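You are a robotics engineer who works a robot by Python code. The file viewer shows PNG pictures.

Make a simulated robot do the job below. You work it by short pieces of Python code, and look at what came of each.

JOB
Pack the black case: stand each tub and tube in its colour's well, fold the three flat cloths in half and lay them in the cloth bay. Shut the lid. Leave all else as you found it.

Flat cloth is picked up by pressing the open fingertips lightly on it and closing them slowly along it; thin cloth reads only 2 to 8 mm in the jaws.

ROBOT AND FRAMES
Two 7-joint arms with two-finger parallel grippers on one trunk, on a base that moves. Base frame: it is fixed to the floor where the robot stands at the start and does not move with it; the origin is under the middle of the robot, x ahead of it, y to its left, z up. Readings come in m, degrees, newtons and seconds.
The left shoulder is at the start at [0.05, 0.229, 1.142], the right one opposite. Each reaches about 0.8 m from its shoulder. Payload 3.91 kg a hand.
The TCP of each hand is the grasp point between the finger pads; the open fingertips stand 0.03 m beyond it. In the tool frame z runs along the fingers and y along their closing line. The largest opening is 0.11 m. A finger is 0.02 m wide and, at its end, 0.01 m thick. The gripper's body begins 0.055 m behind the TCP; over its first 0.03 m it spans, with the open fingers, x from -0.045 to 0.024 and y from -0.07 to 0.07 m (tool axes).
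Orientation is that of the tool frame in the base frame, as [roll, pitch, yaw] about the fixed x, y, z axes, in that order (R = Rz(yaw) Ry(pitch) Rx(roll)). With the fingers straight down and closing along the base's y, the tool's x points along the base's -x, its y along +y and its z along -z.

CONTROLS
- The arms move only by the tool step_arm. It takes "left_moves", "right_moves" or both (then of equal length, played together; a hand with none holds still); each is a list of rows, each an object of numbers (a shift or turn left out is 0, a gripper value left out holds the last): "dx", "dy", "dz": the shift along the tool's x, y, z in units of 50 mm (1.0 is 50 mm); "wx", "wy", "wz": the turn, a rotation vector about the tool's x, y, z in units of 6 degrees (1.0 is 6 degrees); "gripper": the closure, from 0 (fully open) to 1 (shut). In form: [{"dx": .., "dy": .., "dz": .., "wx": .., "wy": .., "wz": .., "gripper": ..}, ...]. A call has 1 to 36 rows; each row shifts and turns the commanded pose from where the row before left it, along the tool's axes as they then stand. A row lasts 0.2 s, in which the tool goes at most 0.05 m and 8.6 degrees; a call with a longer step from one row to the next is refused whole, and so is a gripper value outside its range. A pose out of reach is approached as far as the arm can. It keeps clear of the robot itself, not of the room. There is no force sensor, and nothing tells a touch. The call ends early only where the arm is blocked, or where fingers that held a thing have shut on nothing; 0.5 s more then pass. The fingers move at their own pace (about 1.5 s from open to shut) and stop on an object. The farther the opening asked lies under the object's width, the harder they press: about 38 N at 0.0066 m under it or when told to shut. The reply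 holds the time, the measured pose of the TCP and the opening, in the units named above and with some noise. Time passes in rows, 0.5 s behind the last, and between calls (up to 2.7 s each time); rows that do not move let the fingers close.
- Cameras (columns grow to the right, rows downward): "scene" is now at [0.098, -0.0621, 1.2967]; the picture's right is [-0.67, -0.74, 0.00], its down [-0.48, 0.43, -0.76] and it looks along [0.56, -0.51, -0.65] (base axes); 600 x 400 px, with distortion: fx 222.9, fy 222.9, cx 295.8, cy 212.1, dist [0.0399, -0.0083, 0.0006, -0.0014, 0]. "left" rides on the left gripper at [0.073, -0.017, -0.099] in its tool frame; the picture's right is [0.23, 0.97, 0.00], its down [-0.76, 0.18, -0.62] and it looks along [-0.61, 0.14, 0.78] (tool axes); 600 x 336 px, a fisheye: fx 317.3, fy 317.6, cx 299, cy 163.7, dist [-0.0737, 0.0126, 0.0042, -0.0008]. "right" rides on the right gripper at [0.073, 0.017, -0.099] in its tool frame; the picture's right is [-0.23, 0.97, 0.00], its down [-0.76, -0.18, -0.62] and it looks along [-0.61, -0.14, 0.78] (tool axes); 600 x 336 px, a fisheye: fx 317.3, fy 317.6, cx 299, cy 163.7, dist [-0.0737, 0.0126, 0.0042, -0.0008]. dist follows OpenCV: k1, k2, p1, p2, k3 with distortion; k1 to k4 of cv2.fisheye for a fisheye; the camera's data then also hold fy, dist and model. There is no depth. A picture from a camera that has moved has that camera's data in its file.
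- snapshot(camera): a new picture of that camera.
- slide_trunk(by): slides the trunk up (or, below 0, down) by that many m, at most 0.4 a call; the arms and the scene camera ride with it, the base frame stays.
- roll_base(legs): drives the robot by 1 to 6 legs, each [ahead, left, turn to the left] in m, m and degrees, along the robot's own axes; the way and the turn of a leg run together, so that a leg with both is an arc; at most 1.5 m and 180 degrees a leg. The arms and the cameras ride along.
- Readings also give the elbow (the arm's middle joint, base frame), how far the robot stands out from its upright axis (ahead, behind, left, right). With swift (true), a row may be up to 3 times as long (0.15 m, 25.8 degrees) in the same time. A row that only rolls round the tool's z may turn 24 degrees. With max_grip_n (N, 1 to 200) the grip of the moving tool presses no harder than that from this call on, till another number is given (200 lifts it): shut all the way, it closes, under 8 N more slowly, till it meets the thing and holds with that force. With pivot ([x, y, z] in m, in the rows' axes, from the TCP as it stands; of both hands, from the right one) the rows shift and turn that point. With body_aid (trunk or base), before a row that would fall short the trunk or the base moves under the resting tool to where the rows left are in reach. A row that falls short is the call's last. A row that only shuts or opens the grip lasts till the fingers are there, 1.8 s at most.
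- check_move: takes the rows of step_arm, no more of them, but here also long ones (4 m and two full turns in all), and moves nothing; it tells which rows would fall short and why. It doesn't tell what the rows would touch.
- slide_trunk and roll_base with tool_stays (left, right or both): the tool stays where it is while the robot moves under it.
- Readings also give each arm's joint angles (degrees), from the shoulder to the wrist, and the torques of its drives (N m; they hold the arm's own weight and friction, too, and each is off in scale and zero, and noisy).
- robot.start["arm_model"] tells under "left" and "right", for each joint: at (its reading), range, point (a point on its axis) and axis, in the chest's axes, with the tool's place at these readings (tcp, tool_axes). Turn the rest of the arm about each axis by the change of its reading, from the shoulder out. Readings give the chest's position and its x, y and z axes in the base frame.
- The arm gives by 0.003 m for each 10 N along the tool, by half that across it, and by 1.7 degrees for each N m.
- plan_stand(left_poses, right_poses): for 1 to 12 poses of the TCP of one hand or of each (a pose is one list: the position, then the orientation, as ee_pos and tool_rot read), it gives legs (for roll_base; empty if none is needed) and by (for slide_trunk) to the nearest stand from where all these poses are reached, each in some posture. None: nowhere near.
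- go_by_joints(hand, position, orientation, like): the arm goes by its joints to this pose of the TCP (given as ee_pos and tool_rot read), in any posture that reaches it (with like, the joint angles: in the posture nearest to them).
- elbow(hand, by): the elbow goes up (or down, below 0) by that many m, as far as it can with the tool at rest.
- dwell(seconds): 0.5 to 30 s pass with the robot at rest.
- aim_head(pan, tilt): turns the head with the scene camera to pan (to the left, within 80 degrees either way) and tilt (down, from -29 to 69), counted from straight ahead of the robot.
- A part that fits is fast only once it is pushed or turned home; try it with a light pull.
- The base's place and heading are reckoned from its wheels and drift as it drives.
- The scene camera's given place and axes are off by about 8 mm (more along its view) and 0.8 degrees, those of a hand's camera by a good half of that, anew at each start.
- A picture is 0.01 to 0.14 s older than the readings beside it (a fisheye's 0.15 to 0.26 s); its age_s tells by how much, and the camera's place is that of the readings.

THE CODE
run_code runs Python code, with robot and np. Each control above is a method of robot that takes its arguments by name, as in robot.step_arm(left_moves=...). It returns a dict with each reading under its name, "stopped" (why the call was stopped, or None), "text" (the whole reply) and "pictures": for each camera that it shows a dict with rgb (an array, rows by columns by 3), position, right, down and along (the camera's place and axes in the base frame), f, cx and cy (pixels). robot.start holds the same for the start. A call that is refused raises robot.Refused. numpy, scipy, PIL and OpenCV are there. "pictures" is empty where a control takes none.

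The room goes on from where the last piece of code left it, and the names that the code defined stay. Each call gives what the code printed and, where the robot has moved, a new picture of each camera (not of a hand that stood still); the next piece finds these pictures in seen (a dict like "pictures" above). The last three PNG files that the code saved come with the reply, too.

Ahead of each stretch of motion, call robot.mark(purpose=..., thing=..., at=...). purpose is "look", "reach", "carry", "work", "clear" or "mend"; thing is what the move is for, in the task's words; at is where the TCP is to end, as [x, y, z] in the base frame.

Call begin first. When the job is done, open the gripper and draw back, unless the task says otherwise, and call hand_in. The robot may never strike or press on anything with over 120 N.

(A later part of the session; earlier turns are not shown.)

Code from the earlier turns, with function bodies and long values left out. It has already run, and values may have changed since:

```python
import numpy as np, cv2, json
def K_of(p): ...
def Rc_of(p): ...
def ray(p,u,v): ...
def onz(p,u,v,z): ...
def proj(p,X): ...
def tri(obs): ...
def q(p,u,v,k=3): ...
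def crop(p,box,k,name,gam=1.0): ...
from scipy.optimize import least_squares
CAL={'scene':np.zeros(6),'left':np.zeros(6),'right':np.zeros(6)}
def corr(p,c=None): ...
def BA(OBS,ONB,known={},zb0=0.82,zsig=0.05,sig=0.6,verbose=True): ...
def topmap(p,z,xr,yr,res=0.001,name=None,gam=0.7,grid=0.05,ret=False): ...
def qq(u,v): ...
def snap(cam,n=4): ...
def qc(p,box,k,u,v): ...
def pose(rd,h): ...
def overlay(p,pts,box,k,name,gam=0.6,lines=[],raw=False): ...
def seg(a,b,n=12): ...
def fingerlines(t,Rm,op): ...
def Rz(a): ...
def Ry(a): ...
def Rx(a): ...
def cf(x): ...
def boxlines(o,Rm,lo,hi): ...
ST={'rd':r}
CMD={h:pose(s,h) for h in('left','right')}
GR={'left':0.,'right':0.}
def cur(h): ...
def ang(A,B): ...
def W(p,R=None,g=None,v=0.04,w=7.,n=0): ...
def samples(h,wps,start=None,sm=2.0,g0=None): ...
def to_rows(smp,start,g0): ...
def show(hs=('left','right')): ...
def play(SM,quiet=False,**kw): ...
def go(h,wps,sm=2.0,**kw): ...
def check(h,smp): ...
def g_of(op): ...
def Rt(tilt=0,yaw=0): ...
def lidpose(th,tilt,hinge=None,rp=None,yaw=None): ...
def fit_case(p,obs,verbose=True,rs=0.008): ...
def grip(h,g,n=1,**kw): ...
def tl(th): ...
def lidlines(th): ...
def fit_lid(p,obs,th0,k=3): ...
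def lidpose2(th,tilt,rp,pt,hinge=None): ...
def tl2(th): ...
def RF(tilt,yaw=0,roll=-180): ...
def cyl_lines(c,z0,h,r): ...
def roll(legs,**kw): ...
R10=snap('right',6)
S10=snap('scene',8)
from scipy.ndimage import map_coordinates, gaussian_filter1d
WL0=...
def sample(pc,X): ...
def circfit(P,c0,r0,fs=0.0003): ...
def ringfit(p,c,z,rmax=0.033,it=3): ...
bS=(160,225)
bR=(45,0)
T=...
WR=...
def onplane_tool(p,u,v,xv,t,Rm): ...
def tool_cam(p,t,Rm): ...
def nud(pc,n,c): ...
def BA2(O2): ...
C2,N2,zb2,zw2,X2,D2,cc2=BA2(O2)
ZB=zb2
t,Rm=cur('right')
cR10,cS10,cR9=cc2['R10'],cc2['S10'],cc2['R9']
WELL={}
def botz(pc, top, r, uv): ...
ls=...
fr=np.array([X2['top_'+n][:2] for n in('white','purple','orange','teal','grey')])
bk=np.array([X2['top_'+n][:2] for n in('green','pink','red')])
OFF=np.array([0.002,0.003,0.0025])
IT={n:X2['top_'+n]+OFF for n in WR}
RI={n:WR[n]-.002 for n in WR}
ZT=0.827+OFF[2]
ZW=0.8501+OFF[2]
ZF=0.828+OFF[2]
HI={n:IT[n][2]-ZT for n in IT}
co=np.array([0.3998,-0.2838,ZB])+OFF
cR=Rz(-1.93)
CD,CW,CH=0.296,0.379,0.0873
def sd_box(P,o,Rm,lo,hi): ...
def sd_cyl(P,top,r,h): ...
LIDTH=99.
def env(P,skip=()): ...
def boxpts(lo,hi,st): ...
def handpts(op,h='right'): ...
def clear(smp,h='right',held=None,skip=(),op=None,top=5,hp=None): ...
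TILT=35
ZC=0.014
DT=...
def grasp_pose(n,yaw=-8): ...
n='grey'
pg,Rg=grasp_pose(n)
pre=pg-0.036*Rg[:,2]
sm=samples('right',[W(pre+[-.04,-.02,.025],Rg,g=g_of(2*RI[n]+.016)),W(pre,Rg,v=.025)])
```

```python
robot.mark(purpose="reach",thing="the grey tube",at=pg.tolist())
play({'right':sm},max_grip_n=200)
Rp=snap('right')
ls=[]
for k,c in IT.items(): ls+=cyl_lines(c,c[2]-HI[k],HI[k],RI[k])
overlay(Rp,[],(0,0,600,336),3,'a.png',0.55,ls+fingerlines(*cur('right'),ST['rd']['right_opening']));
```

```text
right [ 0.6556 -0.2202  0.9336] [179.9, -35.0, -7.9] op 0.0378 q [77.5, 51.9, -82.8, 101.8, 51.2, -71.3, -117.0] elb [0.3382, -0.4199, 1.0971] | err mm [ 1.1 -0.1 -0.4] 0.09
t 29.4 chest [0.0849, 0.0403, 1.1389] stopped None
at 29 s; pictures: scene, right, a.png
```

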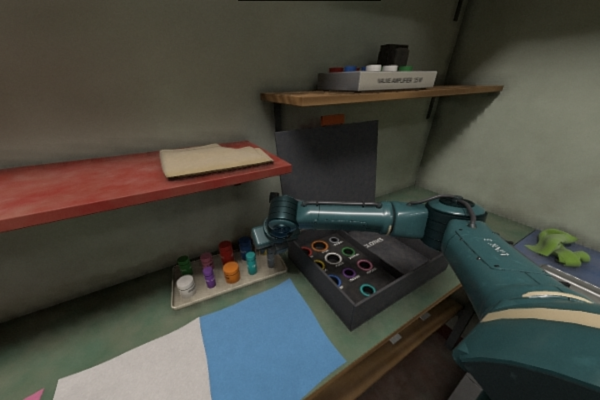

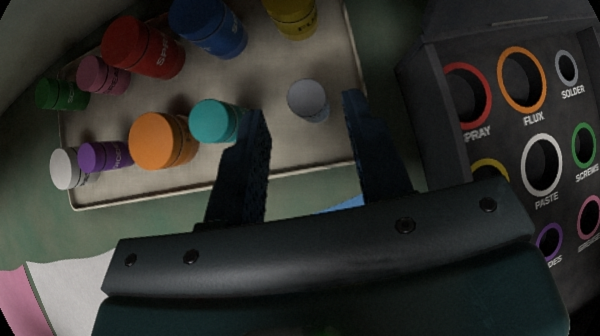

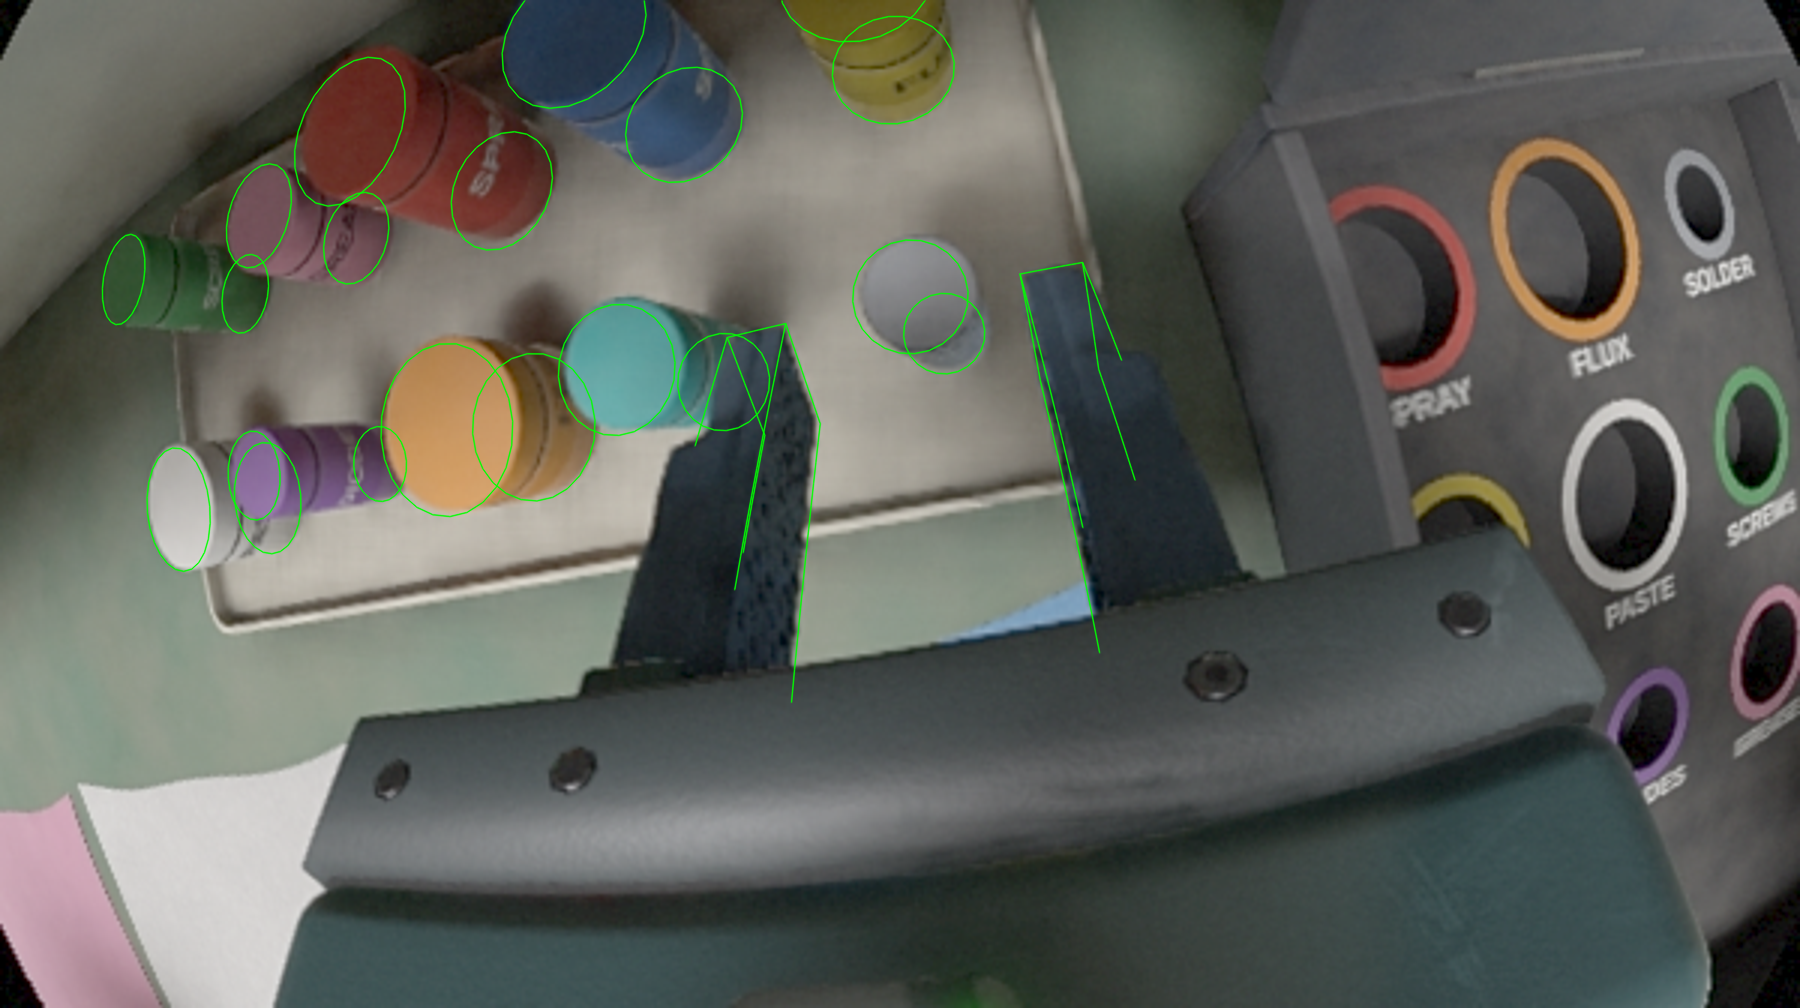

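```python
def fingermask(p,t,Rm,op,grow=2):
    pc=corr(p);m=np.zeros(p['rgb'].shape[:2],np.uint8)
    for sy in(1,-1):
        for lo,hi in(((-.01,op/2,.0),(.01,op/2+.01,.03)),((-.01,op/2,-.05),(.01,op/2+.014,.004))):
            uv=proj(pc,t+(boxpts(lo,hi,.005)*[1,sy,1])@Rm.T);cv2.fillConvexPoly(m,cv2.convexHull(np.round(uv).astype(np.int32)),1)
    cv2.fillPoly(m,[np.array([(0,336),(100,290),(119,238),(190,229),(300,215),(400,195),(503,173),(536,228),(600,336)],np.int32)],1)
    return cv2.dilate(m,np.ones((2*grow+1,2*grow+1),np.uint8))>0
def itemfit(p,top,r,h,name=None,win=(.004,.002,.0012),free_r=True,hand='right'):
    pc=corr(p);m=fingermask(p,*cur(hand),ST['rd'][hand+'_opening']);z=top[2];c=np.array(top[:2],float);nad=pc['position'][:2];s_=(pc['position'][2]-z)/(pc['position'][2]-z+h);r0=r
    a=np.linspace(0,2*np.pi,90,endpoint=False);U=np.stack([np.cos(a),np.sin(a)],1)
    for w in win:
        cb=nad+(c-nad)*s_;keep=(U@c+r)>=(U@cb+r*s_)-1e-5
        dd=np.arange(-w-.0006,w+.0006,.0001);Uk=U[keep]
        Xg=np.concatenate([c+Uk[:,None]*(r+dd)[None,:,None],np.full((len(Uk),len(dd),1),z)],-1)
        v,ok=sample(pc,Xg);uv=np.round(proj(pc,Xg.reshape(-1,3))).astype(int).reshape(len(Uk),len(dd),2)
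        bad=m[np.clip(uv[...,1],0,335),np.clip(uv[...,0],0,599)]|~ok
        g=np.linalg.norm(np.gradient(gaussian_filter1d(v,2.5,axis=1),axis=1),axis=-1);g[bad]=0;g[:,:5]=0;g[:,-5:]=0
        j=g.argmax(1);gm=g.max(1);good=(gm>0.5)&(bad[:,len(dd)//2-5:len(dd)//2+6].sum(1)==0)
        Pe=Xg[np.arange(len(Uk)),j,:2][good]
        o=least_squares(lambda x:np.r_[np.hypot(*(Pe-x[:2]).T)-x[2],(x[2]-r0)*(0.3 if free_r else 20)],[*c,r],loss='cauchy',f_scale=.0003);c,r=o.x[:2],o.x[2]
    if name:
        u,v=proj(pc,[*c,z])[0];box=(int(u)-80,max(0,int(v)-60),int(u)+80,max(0,int(v)-60)+130)
        overlay(p,np.c_[Pe,np.full(len(Pe),z)],box,5,name,0.5,cyl_lines(c,z-h,h,r))
    return np.array([*c,z]),r,len(Pe),float(np.median(np.abs(o.fun)))
for k in('teal','orange','purple','red','blue','grey'):
    f=itemfit(Rp,IT[k],RI[k],HI[k],'a.png' if k=='grey' else None);print(k,(f[0]-IT[k])*1000,f[1:],RI[k])
for k in('orange','grey','white','green'):
    f=ringfit(Rp,WELL[k],ZW);print(k,(f[0][:2]-WELL[k])*1000,f[0][2])
```

```text
teal [ 0.5115 -2.1605  0.    ] (np.float64(0.012711476717419748), 50, 9.467878347490903e-05) 0.0125
orange [ 0.8914 -2.146   0.    ] (np.float64(0.020676335378379013), 50, 0.00010049842147085916) 0.020499999999999997
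purple [-0.4031 -2.178   0.    ] (np.float64(0.011604425930688353), 46, 0.00011075705420804209) 0.0115
red [ 1.0994 -2.9147  0.    ] (np.float64(0.018014235412723522), 48, 0.00013404010998846472) 0.018000000000000002
blue [ 0.5295 -1.1333  0.    ] (np.float64(0.01749888048514833), 22, 9.513053579098679e-05) 0.017
grey [-0.3767 -1.5243  0.    ] (np.float64(0.01005660146419538), 55, 0.00010817476852486262) 0.01
orange [0.3598 2.5245] 0.021809696410855898
grey [0.5945 3.8631] 0.01146745781197945
white [2.009  3.0233] 0.020294019780341347
green [-1.2446  3.2079] 0.018553698735192078
at 29 s; pictures: a.png
```

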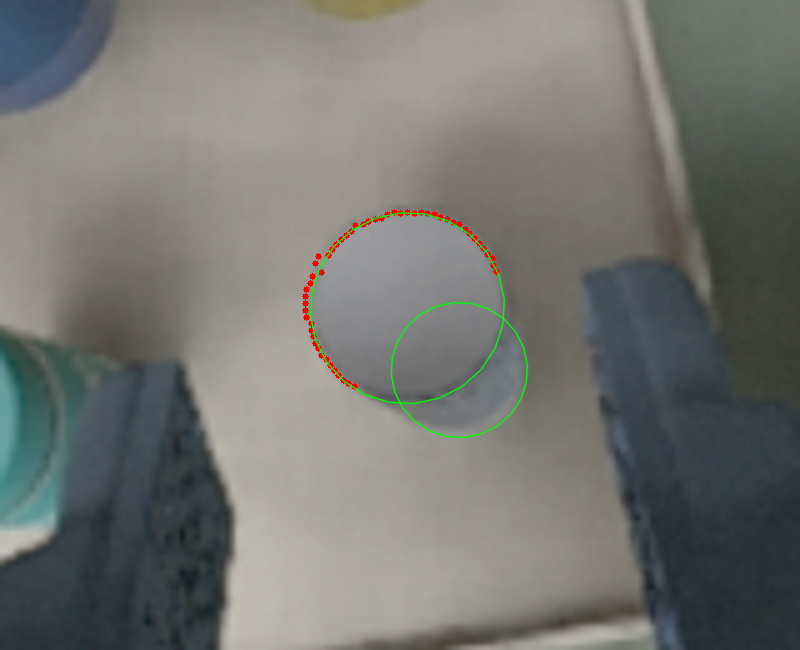

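```python
def err(h='right'): return cur(h)[0]-CMD[h][0]
HP={}
def pick(n,Rp,yaw=-8,dz=-0.001):
    f=itemfit(Rp,IT[n],RI[n],HI[n]);print('fit',(f[0]-IT[n])*1000,f[1:])
    assert np.linalg.norm(f[0]-IT[n])<0.005 and abs(f[1]-RI[n])<0.0012 and f[2]>20
    IT[n]=f[0]+[0,0,dz]
    pg,Rg=grasp_pose(n,yaw);sm=samples('right',[W(pg-err(),Rg,v=.016)],sm=1.5)
    print(clear(sm,top=4))
    play({'right':sm},quiet=True);grip('right',1.0,max_grip_n=15)
    Rq=snap('right');t,Rm=cur('right')
    f=itemfit(Rq,IT[n],RI[n],HI[n],'a.png');HP[n]=Rm.T@(f[0]-t);print('in hand',HP[n],f[1:],'shift',(f[0]-IT[n])*1000)
    return Rq
Rq=pick('grey',Rp)
```

```text
fit [-0.3767 -1.5243  0.    ] (np.float64(0.01005660146419538), 55, 0.00010817476852486262)
[('grey', (0.0073, 'tip', 1)), ('teal', (0.016, 'shank', 3)), ('red shelf', (0.0187, 'wrist', 0)), ('wall L', (0.0243, 'body', 3))]
right [ 0.6743 -0.2245  0.9034] [179.9, -35.0, -7.9] op 0.0204 q [74.9, 49.5, -83.7, 95.8, 49.3, -66.8, -118.4] elb [0.345, -0.411, 1.085] | err mm [ 0.7 -0.1 -0.4] 0.09
t 31.8 chest [0.0848, 0.0403, 1.1389] stopped None
in hand [0.0037 0.     0.008 ] (np.float64(0.010169972911119828), 37, 0.00010696046895115798) shift [-0.7445  0.0281  0.    ]
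at 32 s; pictures: scene, right, a.png
```

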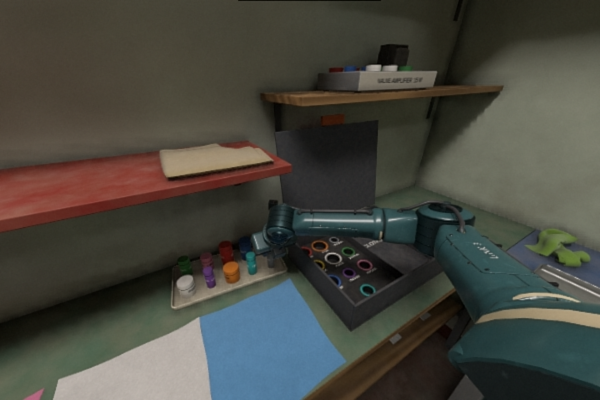

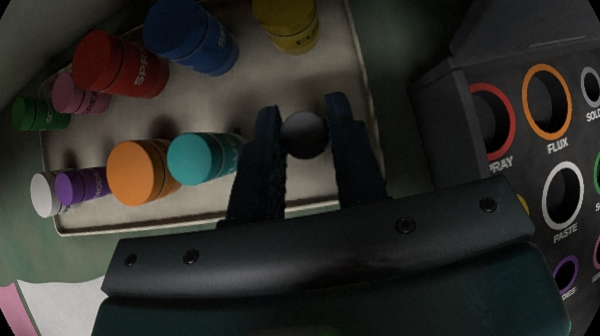

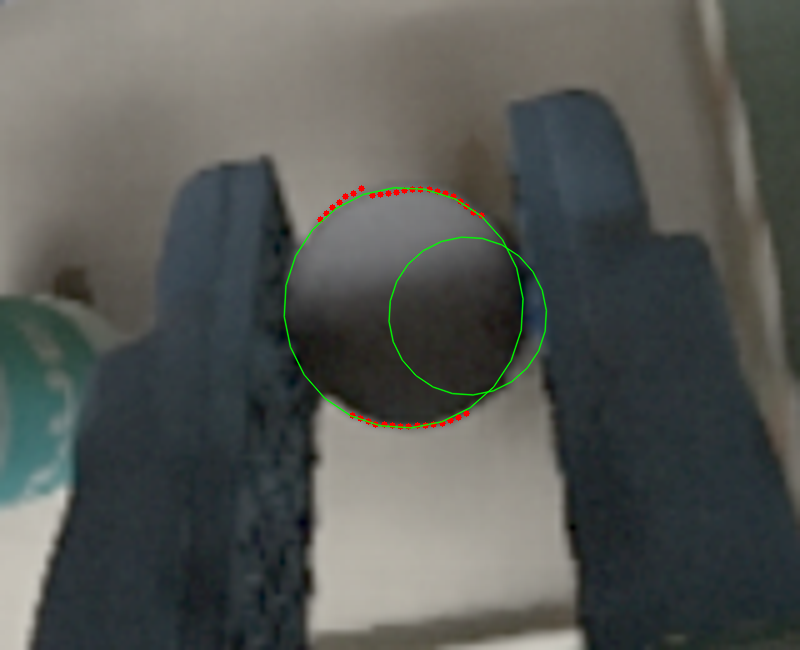

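```python
def pose_for(n,b,yaw):
    Rm=RF(TILT,yaw);return np.array(b,float)+[0,0,HI[n]]-Rm@HP[n],Rm
def bottom(n,t=None,Rm=None):
    if t is None: t,Rm=cur('right')
    return t+Rm@HP[n]-[0,0,HI[n]]
def carry_path(n,yaw,zh,back=0.03,xc=0.55,y0=-8,lift=0.02):
    b=bottom(n,*CMD['right']);w=WELL[n];d=Rz(yaw)@[1,0,0]
    hov=np.array([w[0],w[1],zh])-back*d
    zc=0.928
    pts=[(b+[0,0,lift],y0,.015),(b+Rz(-8)@[-(b[0]-.635),0,lift+.018],y0,.03)]
    pts+=[([xc+.015,min(b[1]-.03,max(-.235,(b[1]-.25)/2))if b[1]>-.2 else b[1]-.005,0.90 if b[1]>-.2 else .905],y0,.04),([xc,-.255,zc],y0,.04),([xc+(hov[0]-xc)*.25,min(-.32,hov[1]+.02) if hov[1]<-.34 else hov[1],zc],(y0+yaw)/2,.04),(hov,yaw,.03)]
    return samples('right',[W(*pose_for(n,p,y),v=v) for p,y,v in pts])
n='grey';sm=carry_path(n,-15,0.868)
cl=clear(sm,held=n,skip=(n,),op=2*RI[n],hp=HP[n],top=6);print(len(sm),cl)
pf,Rf=pose_for(n,[*WELL[n],ZF+.001],-15)
ck=check('right',sm+samples('right',[W(pf,Rf)],start=sm[-1][:2]));print(ck)
if cl[0][1][0]>0.008 and ck.startswith('every'):
    robot.mark(purpose="carry",thing="the grey tube",at=pf.tolist())
    play({'right':sm})
    Rh=snap('right');ls=[]
    for k,c in WELL.items(): ls+=cyl_lines(c,ZW,0,WR[k]-.0003)[:1]
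    b=bottom(n);overlay(Rh,[],(0,0,600,336),3,'a.png',0.5,ls+cyl_lines(b,b[2],HI[n],RI[n]))
```

```text
16 [('red shelf', (0.0137, 'camera', 5)), ('wall L', (0.0158, 'item', 7)), ('teal', (0.0245, 'shank', 0)), ('divider', (0.0294, 'item', 15)), ('lid', (0.0325, 'camera', 0)), ('yellow', (0.0408, 'tip', 0))]
every row is in reach
right [ 0.6188 -0.4435  0.9426] [179.9, -35.1, -15.1] op 0.0202 q [76.7, 77.1, -81.7, 94.7, 64.9, -56.9, -140.0] elb [0.2221, -0.4859, 1.123] | err mm [ 1.   0.  -0.3] 0.2
t 35.6 chest [0.0849, 0.0402, 1.1405] stopped None
at 36 s; pictures: scene, right, a.png
```

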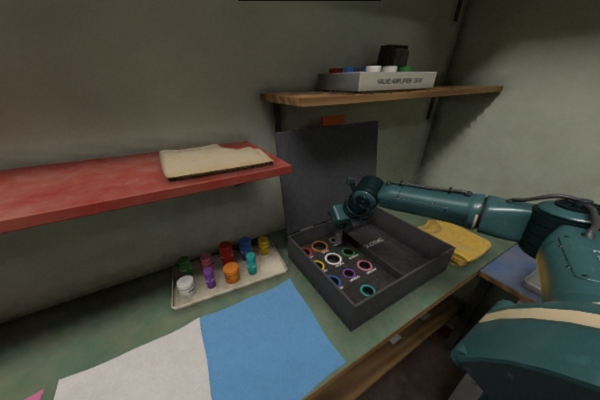

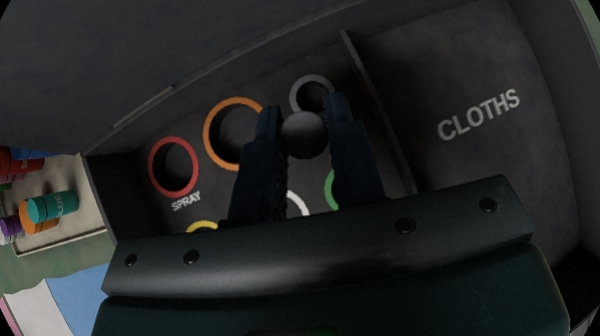

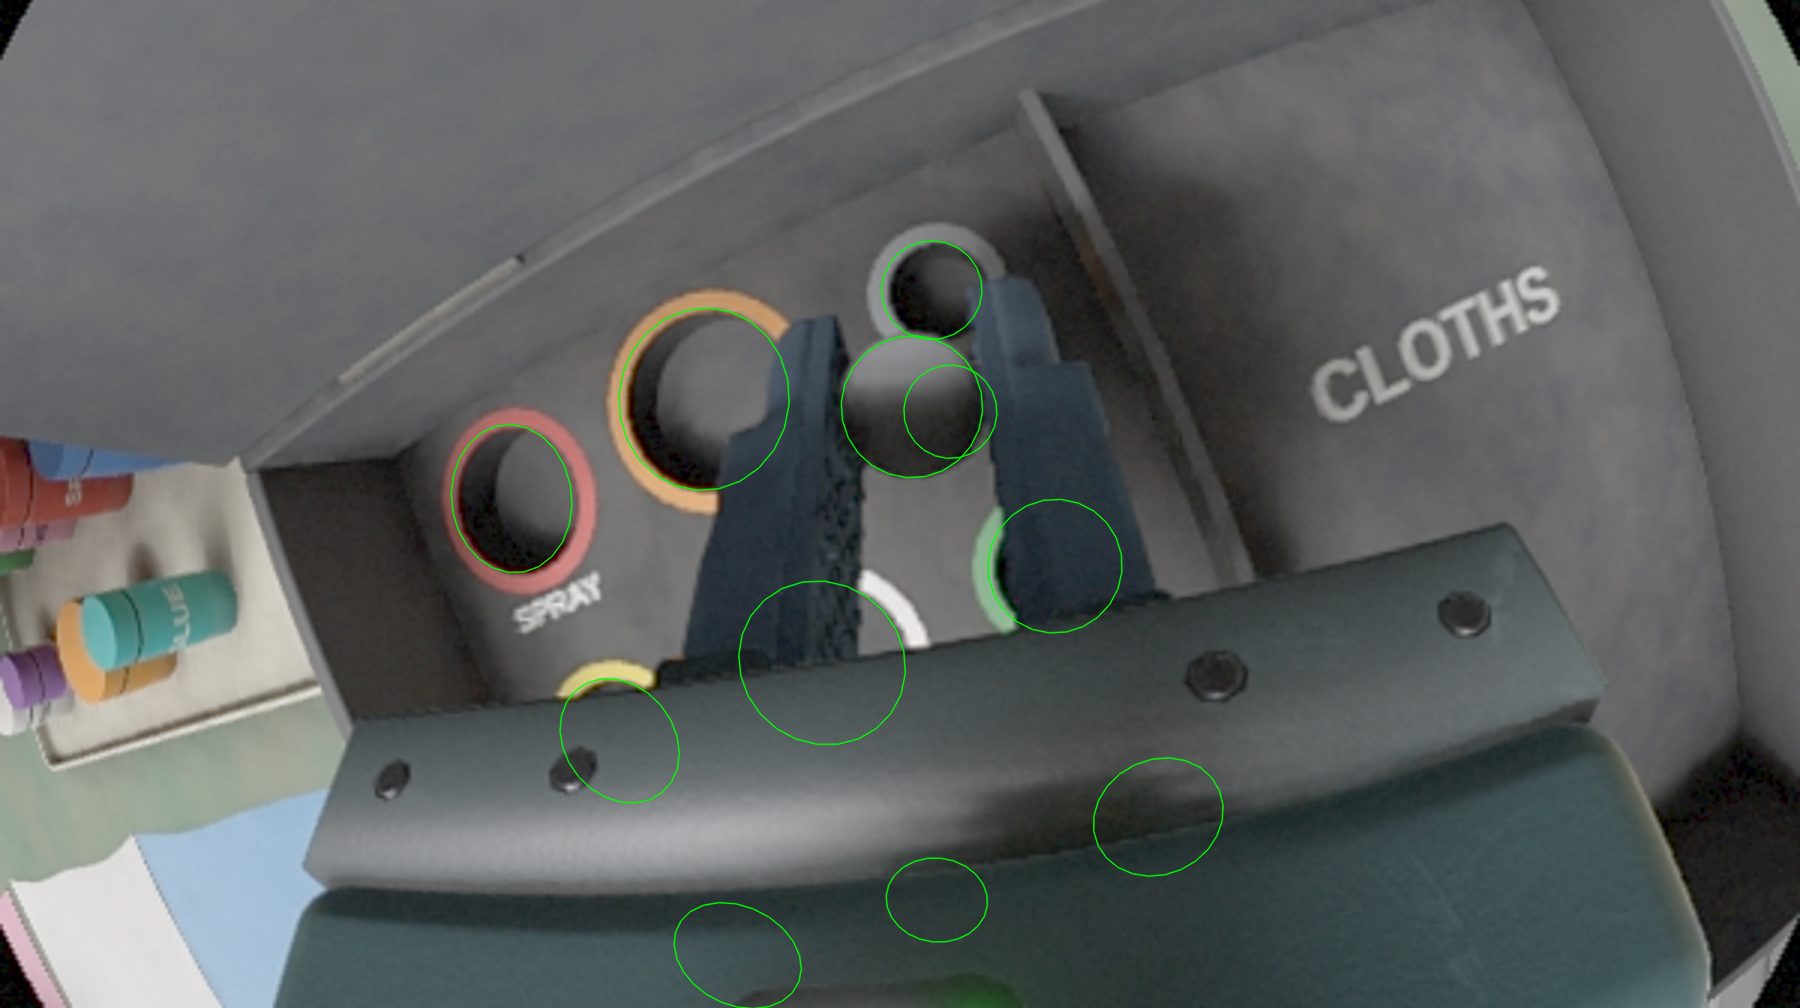

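```python
PLACED=[]
RIN={'red':.01966,'orange':.0222,'grey':.0116,'yellow':.01758,'white':.02065,'green':.01568,'blue':.01864,'purple':.01315,'pink':.0166,'teal':.01415}
def wellsfit(p,n,name=None,held=True):
    pc=corr(p);t,Rm=cur('right');m=fingermask(p,t,Rm,ST['rd']['right_opening'],3).astype(np.uint8)
    cyl=[(IT[k],RI[k]+.0005,IT[k][2]-ZW) for k in PLACED]+([(t+Rm@HP[n],RI[n]+.001,HI[n])] if held else [])
    for tp,r,h in cyl: cv2.fillConvexPoly(m,cv2.convexHull(np.round(proj(pc,np.concatenate(cyl_lines(tp,tp[2]-h,h,r)))).astype(np.int32)),1)
    m=m>0;x=np.zeros(3);a=np.linspace(0,2*np.pi,72,endpoint=False);U=np.stack([np.cos(a),np.sin(a)],1);dd=np.arange(-.008,.008,.0001)
    for it,w in enumerate((.0045,.002,.0015)):
        E=[]
        for k,c in WELL.items():
            if np.linalg.norm(c-WELL[n])>0.13: continue
            Xg=np.concatenate([c+x[:2]+U[:,None]*(RIN[k]+.0025+dd)[None,:,None],np.full((72,len(dd),1),ZW+x[2])],-1)
            v,ok=sample(pc,Xg);uv=proj(pc,Xg.reshape(-1,3)).reshape(72,len(dd),2);ui=np.round(uv).astype(int)
            bad=m[np.clip(ui[...,1],0,335),np.clip(ui[...,0],0,599)]|~ok
            g=np.gradient(gaussian_filter1d(v.max(-1),3,axis=1),axis=1)
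            sc=np.minimum(np.roll(g,25,1),-np.roll(g,-25,1))+0.3*(np.roll(g,25,1)-np.roll(g,-25,1));sc[:,np.abs(dd)>w]=-9
            for i in range(72):
                j=sc[i].argmax()
                if min(g[i,j-25],-g[i,j+25])>0.25 and not bad[i,j-30:j+30].any(): E.append((k,uv[i,j]))
        O=np.array([ray(pc,*uv)[1] for k,uv in E]);Cc=np.array([WELL[k] for k,uv in E]);rr=np.array([RIN[k]+.0025 for k,uv in E]);wt=np.array([2. if k==n else 1. for k,uv in E])
        def f(x):
            Pp=pc['position']+O*((ZW+x[2]-pc['position'][2])/O[:,2])[:,None]
            return np.r_[wt*(np.hypot(*(Pp[:,:2]-Cc-x[:2]).T)-rr),x[2]*0.05]
        o=least_squares(f,x,loss='cauchy',f_scale=.0003);x=o.x
    cnt={k:sum(e[0]==k for e in E) for k in WELL if any(e[0]==k for e in E)}
    print('wells offset mm',np.round(x*1000,2),cnt,'med res',round(float(np.median(np.abs(o.fun)))*1000,2))
    if name:
        ls=[]
        for k,c in WELL.items(): ls+=cyl_lines(c+x[:2],ZW+x[2],0,RIN[k]+.0025)[:1]
        if held: b=bottom(n);ls+=cyl_lines(b,b[2],HI[n],RI[n])
        overlay(p,[onz(pc,*uv,ZW+x[2]) for k,uv in E],(120,10,480,240),4,name,0.5,ls)
    return x,cnt
xw,cnt=wellsfit(Rh,'grey','a.png')
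t,Rm=cur('right');f=itemfit(Rh,t+Rm@HP['grey'],RI['grey'],HI['grey']);print(Rm.T@(f[0]-t),f[1:])
Sh=snap('scene',8);b=bottom('grey')
ls=cyl_lines(b-xw-OFF*[1,1,1],(b-xw-OFF)[2],HI['grey'],RI['grey'])+fingerlines(t-xw-OFF,Rm,.02)
for k,c in WELL.items(): ls+=cyl_lines(c-OFF[:2],ZW-OFF[2],0,RIN[k]+.0025)[:1]
overlay(Sh,[],(300,205,375,275),16,'b.png',0.5,ls);
```

```text
wells offset mm [-1.23 -1.08 -1.03] {'red': 72, 'orange': 42, 'grey': 36, 'white': 6} med res 0.1
[0.0038 0.     0.008 ] (np.float64(0.01018591536876538), 36, 8.758912935865303e-05)
at 36 s; pictures: a.png, b.png
```

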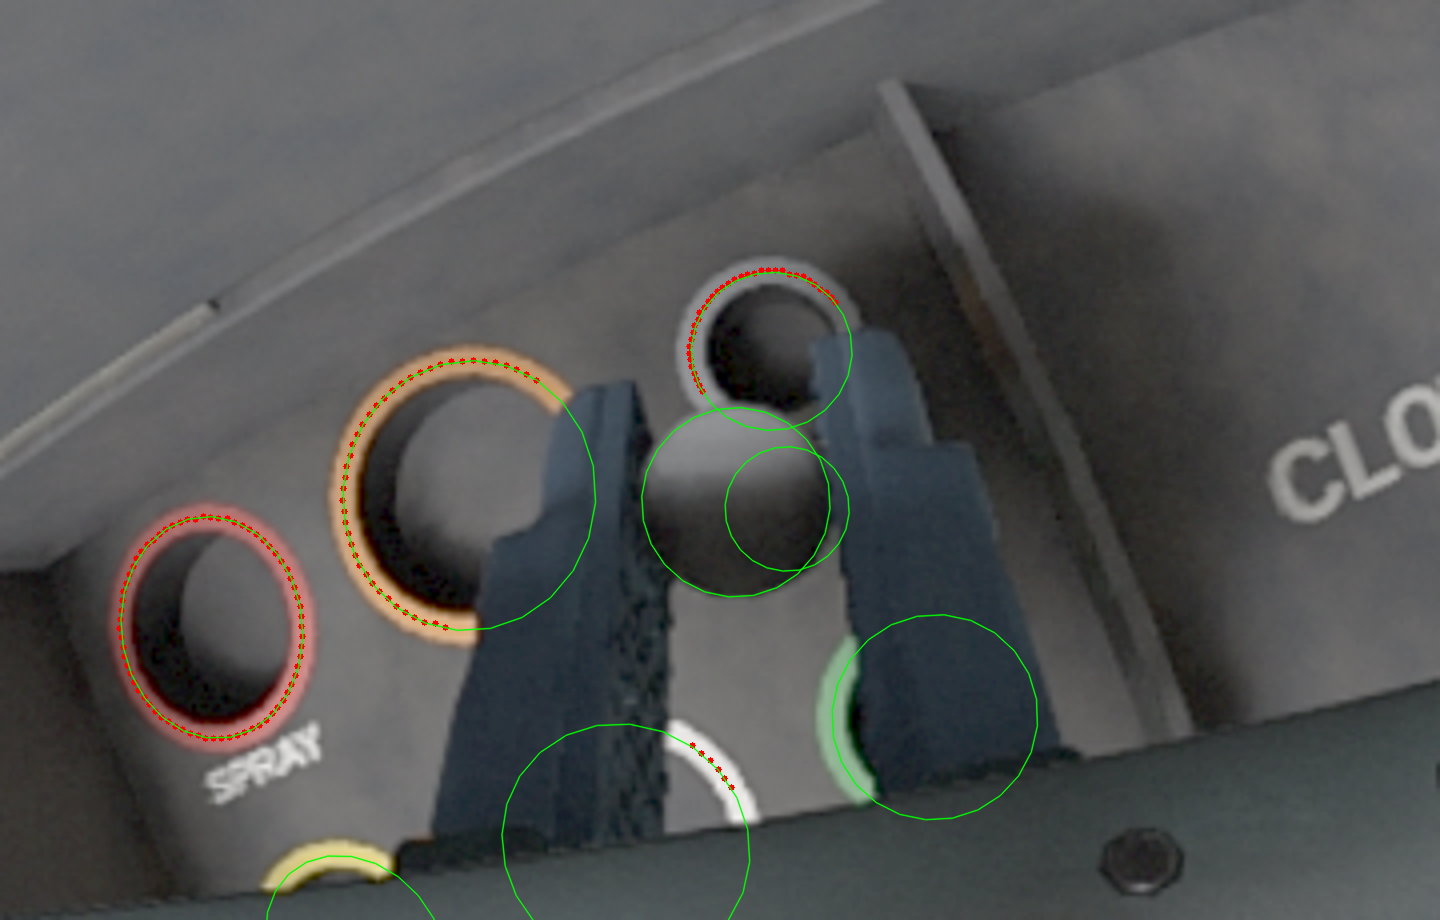

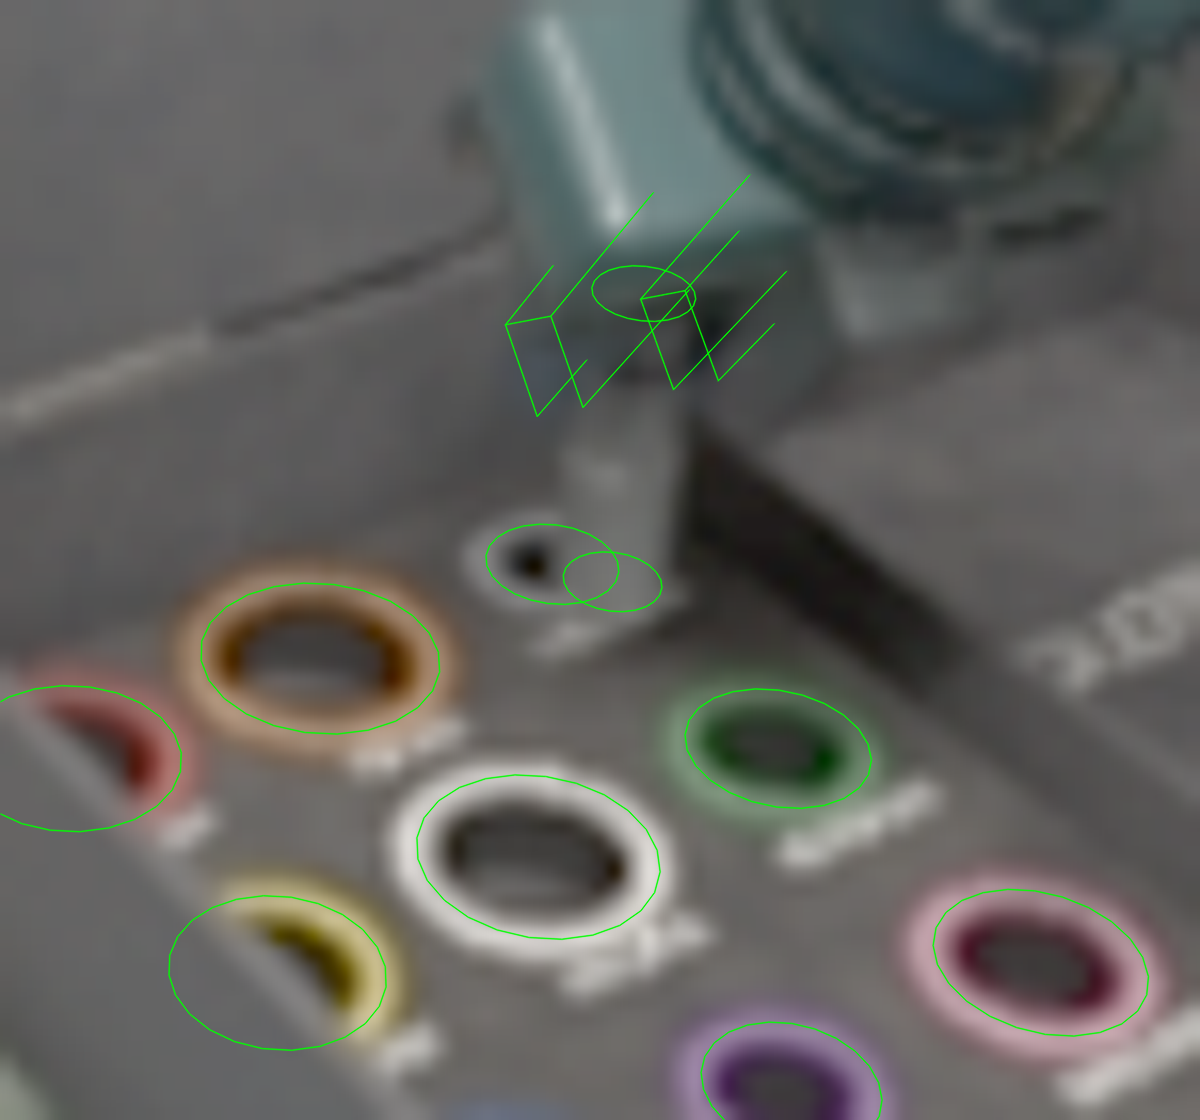

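```python
import inspect
def ownring(p,n,x):
    pc=corr(p);t,Rm=cur('right');m=fingermask(p,t,Rm,ST['rd']['right_opening'],3).astype(np.uint8)
    for tp,r,h in [(IT[k],RI[k]+.0005,IT[k][2]-ZW) for k in PLACED]+[(t+Rm@HP[n],RI[n]+.001,HI[n])]:
        cv2.fillConvexPoly(m,cv2.convexHull(np.round(proj(pc,np.concatenate(cyl_lines(tp,tp[2]-h,h,r)))).astype(np.int32)),1)
    m=m>0;a=np.linspace(0,2*np.pi,120,endpoint=False);U=np.stack([np.cos(a),np.sin(a)],1);dd=np.arange(-.006,.006,.0001);c=WELL[n]+x[:2]
    Xg=np.concatenate([c+U[:,None]*(RIN[n]+.0025+dd)[None,:,None],np.full((120,len(dd),1),ZW+x[2])],-1)
    v,ok=sample(pc,Xg);ui=np.round(proj(pc,Xg.reshape(-1,3))).astype(int).reshape(120,len(dd),2);bad=m[np.clip(ui[...,1],0,335),np.clip(ui[...,0],0,599)]|~ok
    g=np.gradient(gaussian_filter1d(v.max(-1),3,axis=1),axis=1);sc=np.roll(g,25,1)-np.roll(g,-25,1);sc[:,np.abs(dd)>.002]=-9;Pe=[]
    for i in range(120):
        j=sc[i].argmax()
        if min(g[i,j-25],-g[i,j+25])>0.2 and not bad[i,j-30:j+30].any(): Pe.append(Xg[i,j,:2])
    if len(Pe)<25: print('own ring: few points',len(Pe));return c
    Pe=np.array(Pe);o=least_squares(lambda y:np.r_[np.hypot(*(Pe-y).T)-RIN[n]-.0025,(y-c)*1.0],c,loss='cauchy',f_scale=.0004)
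    print('own ring',np.round((o.x-c)*1000,2),len(Pe));return o.x
def insert(n,c,zw,yaw,up=0.0015):
    b=bottom(n);e=err();zf=zw-0.022+up;wps=[]
    za=max(zw+0.008,b[2]-0.006)
    wps=[W(pose_for(n,[*c,za],yaw)[0]-e,RF(TILT,yaw),v=.018)]
    if za>zw+0.02: wps+=[W(pose_for(n,[*c,zw+.008],yaw)[0]-e,v=.022)]
    wps+=[W(pose_for(n,[*c,zf],yaw)[0]-e,v=.009)]
    sm=samples('right',wps,sm=1.4);print(clear(sm,held=n,skip=(n,),op=2*RI[n],hp=HP[n],top=4))
    play({'right':sm});t,Rm=cur('right');Ri=snap('right')
    f=itemfit(Ri,t+Rm@HP[n],RI[n],HI[n],'a.png');print('slip in hand mm',np.round((Rm.T@(f[0]-t)-HP[n])*1000,2),'r',round(f[1],4),f[2],'top vs well',np.round((f[0][:2]-c)*1000,1),'err change',np.round((err()-e)*1000,1))
    return f
c=ownring(Rh,'grey',xw)
f=insert('grey',c,ZW+xw[2],-15)
print(ST['rd']['right_joint torques'])
crop(snap('scene',6),(300,205,375,275),12,'b.png',0.5)
```

```text
own ring [0.26 0.02] 60
[('divider', (0.0094, 'tip', 6)), ('wall B', (0.0121, 'tip', 6)), ('lid', (0.0156, 'tip', 2)), ('foam', (0.0234, 'tip', 6))]
right [ 0.6458 -0.4523  0.9065] [180.0, -35.0, -15.1] op 0.0202 q [73.2, 71.6, -82.4, 85.5, 64.5, -51.7, -142.2] elb [0.2479, -0.4759, 1.109] | err mm [1.  0.  0.2] 0.1
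t 37.3 chest [0.0849, 0.0402, 1.1405] stopped None
slip in hand mm [0.16 0.02 0.11] r 0.0102 37 top vs well [ 0.2 -0.1] err change [-0.   0.   0.5]
[9.64, 2.98, 5.86, -0.09, -0.38, 0.39, 0.01]
at 37 s; pictures: scene, right, a.png, b.png
```

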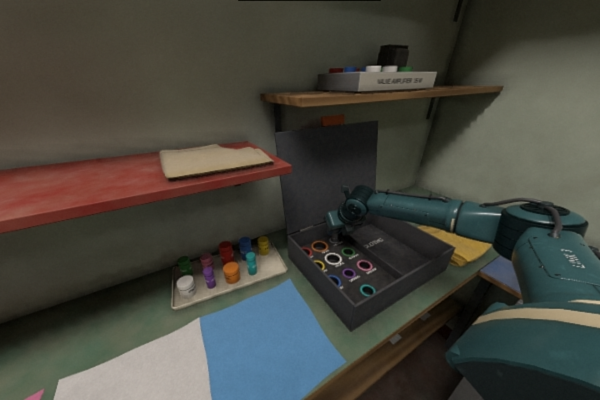

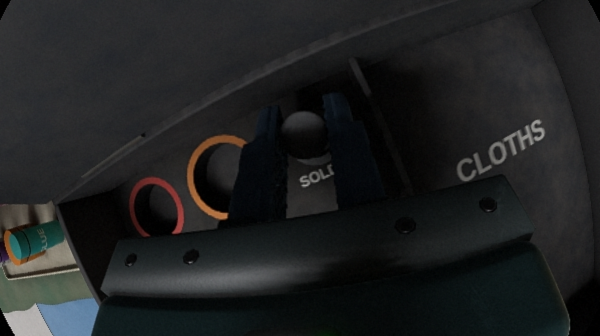

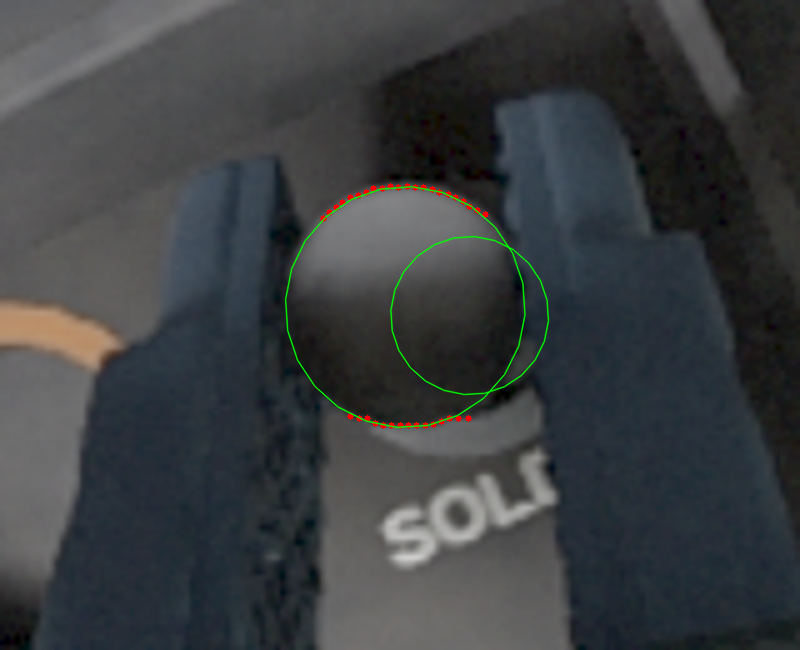

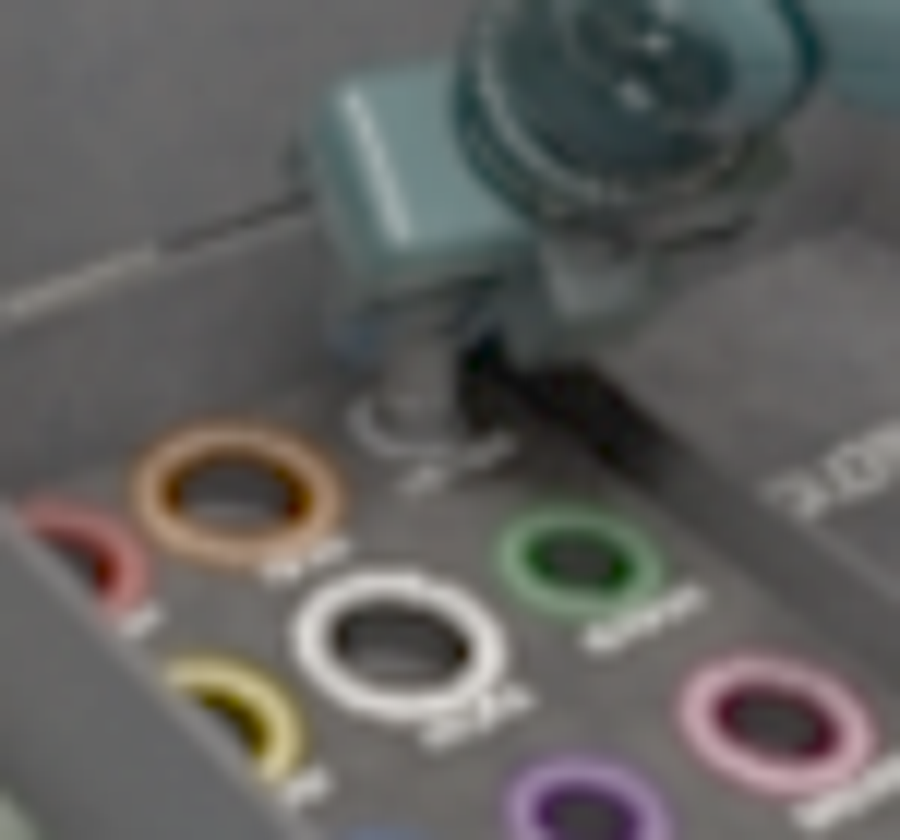

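```python
OPM={'orange':.010,'red':.009,'yellow':.010,'white':.012,'green':.012,'purple':.016,'pink':.014,'teal':.016,'blue':.016}
def next_path(nx,g0,yaw=-8):
    p,Rm=CMD['right'];pg,Rg=grasp_pose(nx,yaw);pre=pg-0.036*Rg[:,2];g=g_of(2*RI[nx]+OPM[nx])
    up=p+[0,0,.012]-0.03*Rm[:,2]
    wps=[W(up,Rm,v=.022),W([min(up[0]-.012,.6),max(up[1]+.03,min(up[1]+.1,-.33)) if up[1]<-.36 else up[1]+.005,.962],Rg,v=.04),W([.60,-.255,.958],Rg,g=g)]
    if pre[0]>.69: wps+=[W([.635,pre[1]-.0,max(.945,pre[2]+.01)],Rg),W([pre[0]-.035,pre[1],max(.938,pre[2]+.002)],Rg,v=.035)]
    else: wps+=[W(pre+[-.028,-.012,.026 if pre[2]<.92 else .012],Rg)]
    wps+=[W(pre,Rg,v=.025)]
    return samples('right',wps,g0=g0),pg,Rg
def release(n,f,mar=.008):
    robot.mark(purpose="clear",thing=f"the {n} {KIND[n]}",at=(CMD['right'][0]+[0,0,.012]-0.03*CMD['right'][1][:,2]).tolist())
    grip('right',g_of(ST['rd']['right_opening']+mar),quiet=True,max_grip_n=200);print('opened to',ST['rd']['right_opening'])
    IT[n]=np.array([*f[0][:2],ZF+HI[n]]);PLACED.append(n)
KIND={k:('tube' if k in('grey','teal','purple') else 'tub') for k in WR}
def reach(nx,yaw=-8,minc=0.002):
    sm,pg,Rg=next_path(nx,GR['right'],yaw);full=sm+samples('right',[W(pg,Rg,v=.01)],start=sm[-1][:2],g0=sm[-1][2])
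    cl=clear(full,top=6);ck=check('right',full);print(len(sm),cl,ck)
    assert ck.startswith('every') and min(v[0] for k,v in cl if k not in(PLACED[-1],nx))>minc
    robot.mark(purpose="reach",thing=f"the {nx} {KIND[nx]}",at=pg.tolist())
    play({'right':sm});Rp=snap('right');ls=[]
    for k,c in IT.items(): ls+=cyl_lines(c,c[2]-HI[k],HI[k],RI[k])
    overlay(Rp,[],(0,0,600,336),2,'c.png',0.55,ls)
    f=itemfit(Rp,IT[nx],RI[nx],HI[nx],'a.png');print('fit',(f[0]-IT[nx])*1000,f[1:])
    return Rp
# the tray items as the hand camera saw them
for k in('orange','teal','purple','red','blue','white','pink','green','yellow'): IT[k]=IT[k]+[0.0003,-0.0012,-0.001]
release('grey',f)
Rp=reach('orange')
crop(snap('scene',6),(270,205,400,315),9,'b.png',0.5)
```

```text
opened to 0.028
15 [('grey', (0.0039, 'tip', 0)), ('orange', (0.005, 'tip', 18)), ('teal', (0.0058, 'shank', 20)), ('purple', (0.0072, 'shank', 20)), ('divider', (0.0076, 'tip', 0)), ('wall B', (0.0133, 'tip', 0))] every row is in reach
right [ 0.6722 -0.107   0.9136] [179.7, -34.9, -8.0] op 0.051 q [76.1, 33.2, -84.1, 93.8, 45.2, -77.1, -107.6] elb [0.398, -0.341, 1.0791] | err mm [ 0.9 -0.4 -0.3] 0.32
t 41.4 chest [0.085, 0.0403, 1.1413] stopped None
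fit [-0.5426 -0.8181  0.    ] (np.float64(0.020459162193918193), 68, 0.00010687041300322386)
at 41 s; pictures: scene, right, c.png, a.png, b.png
```

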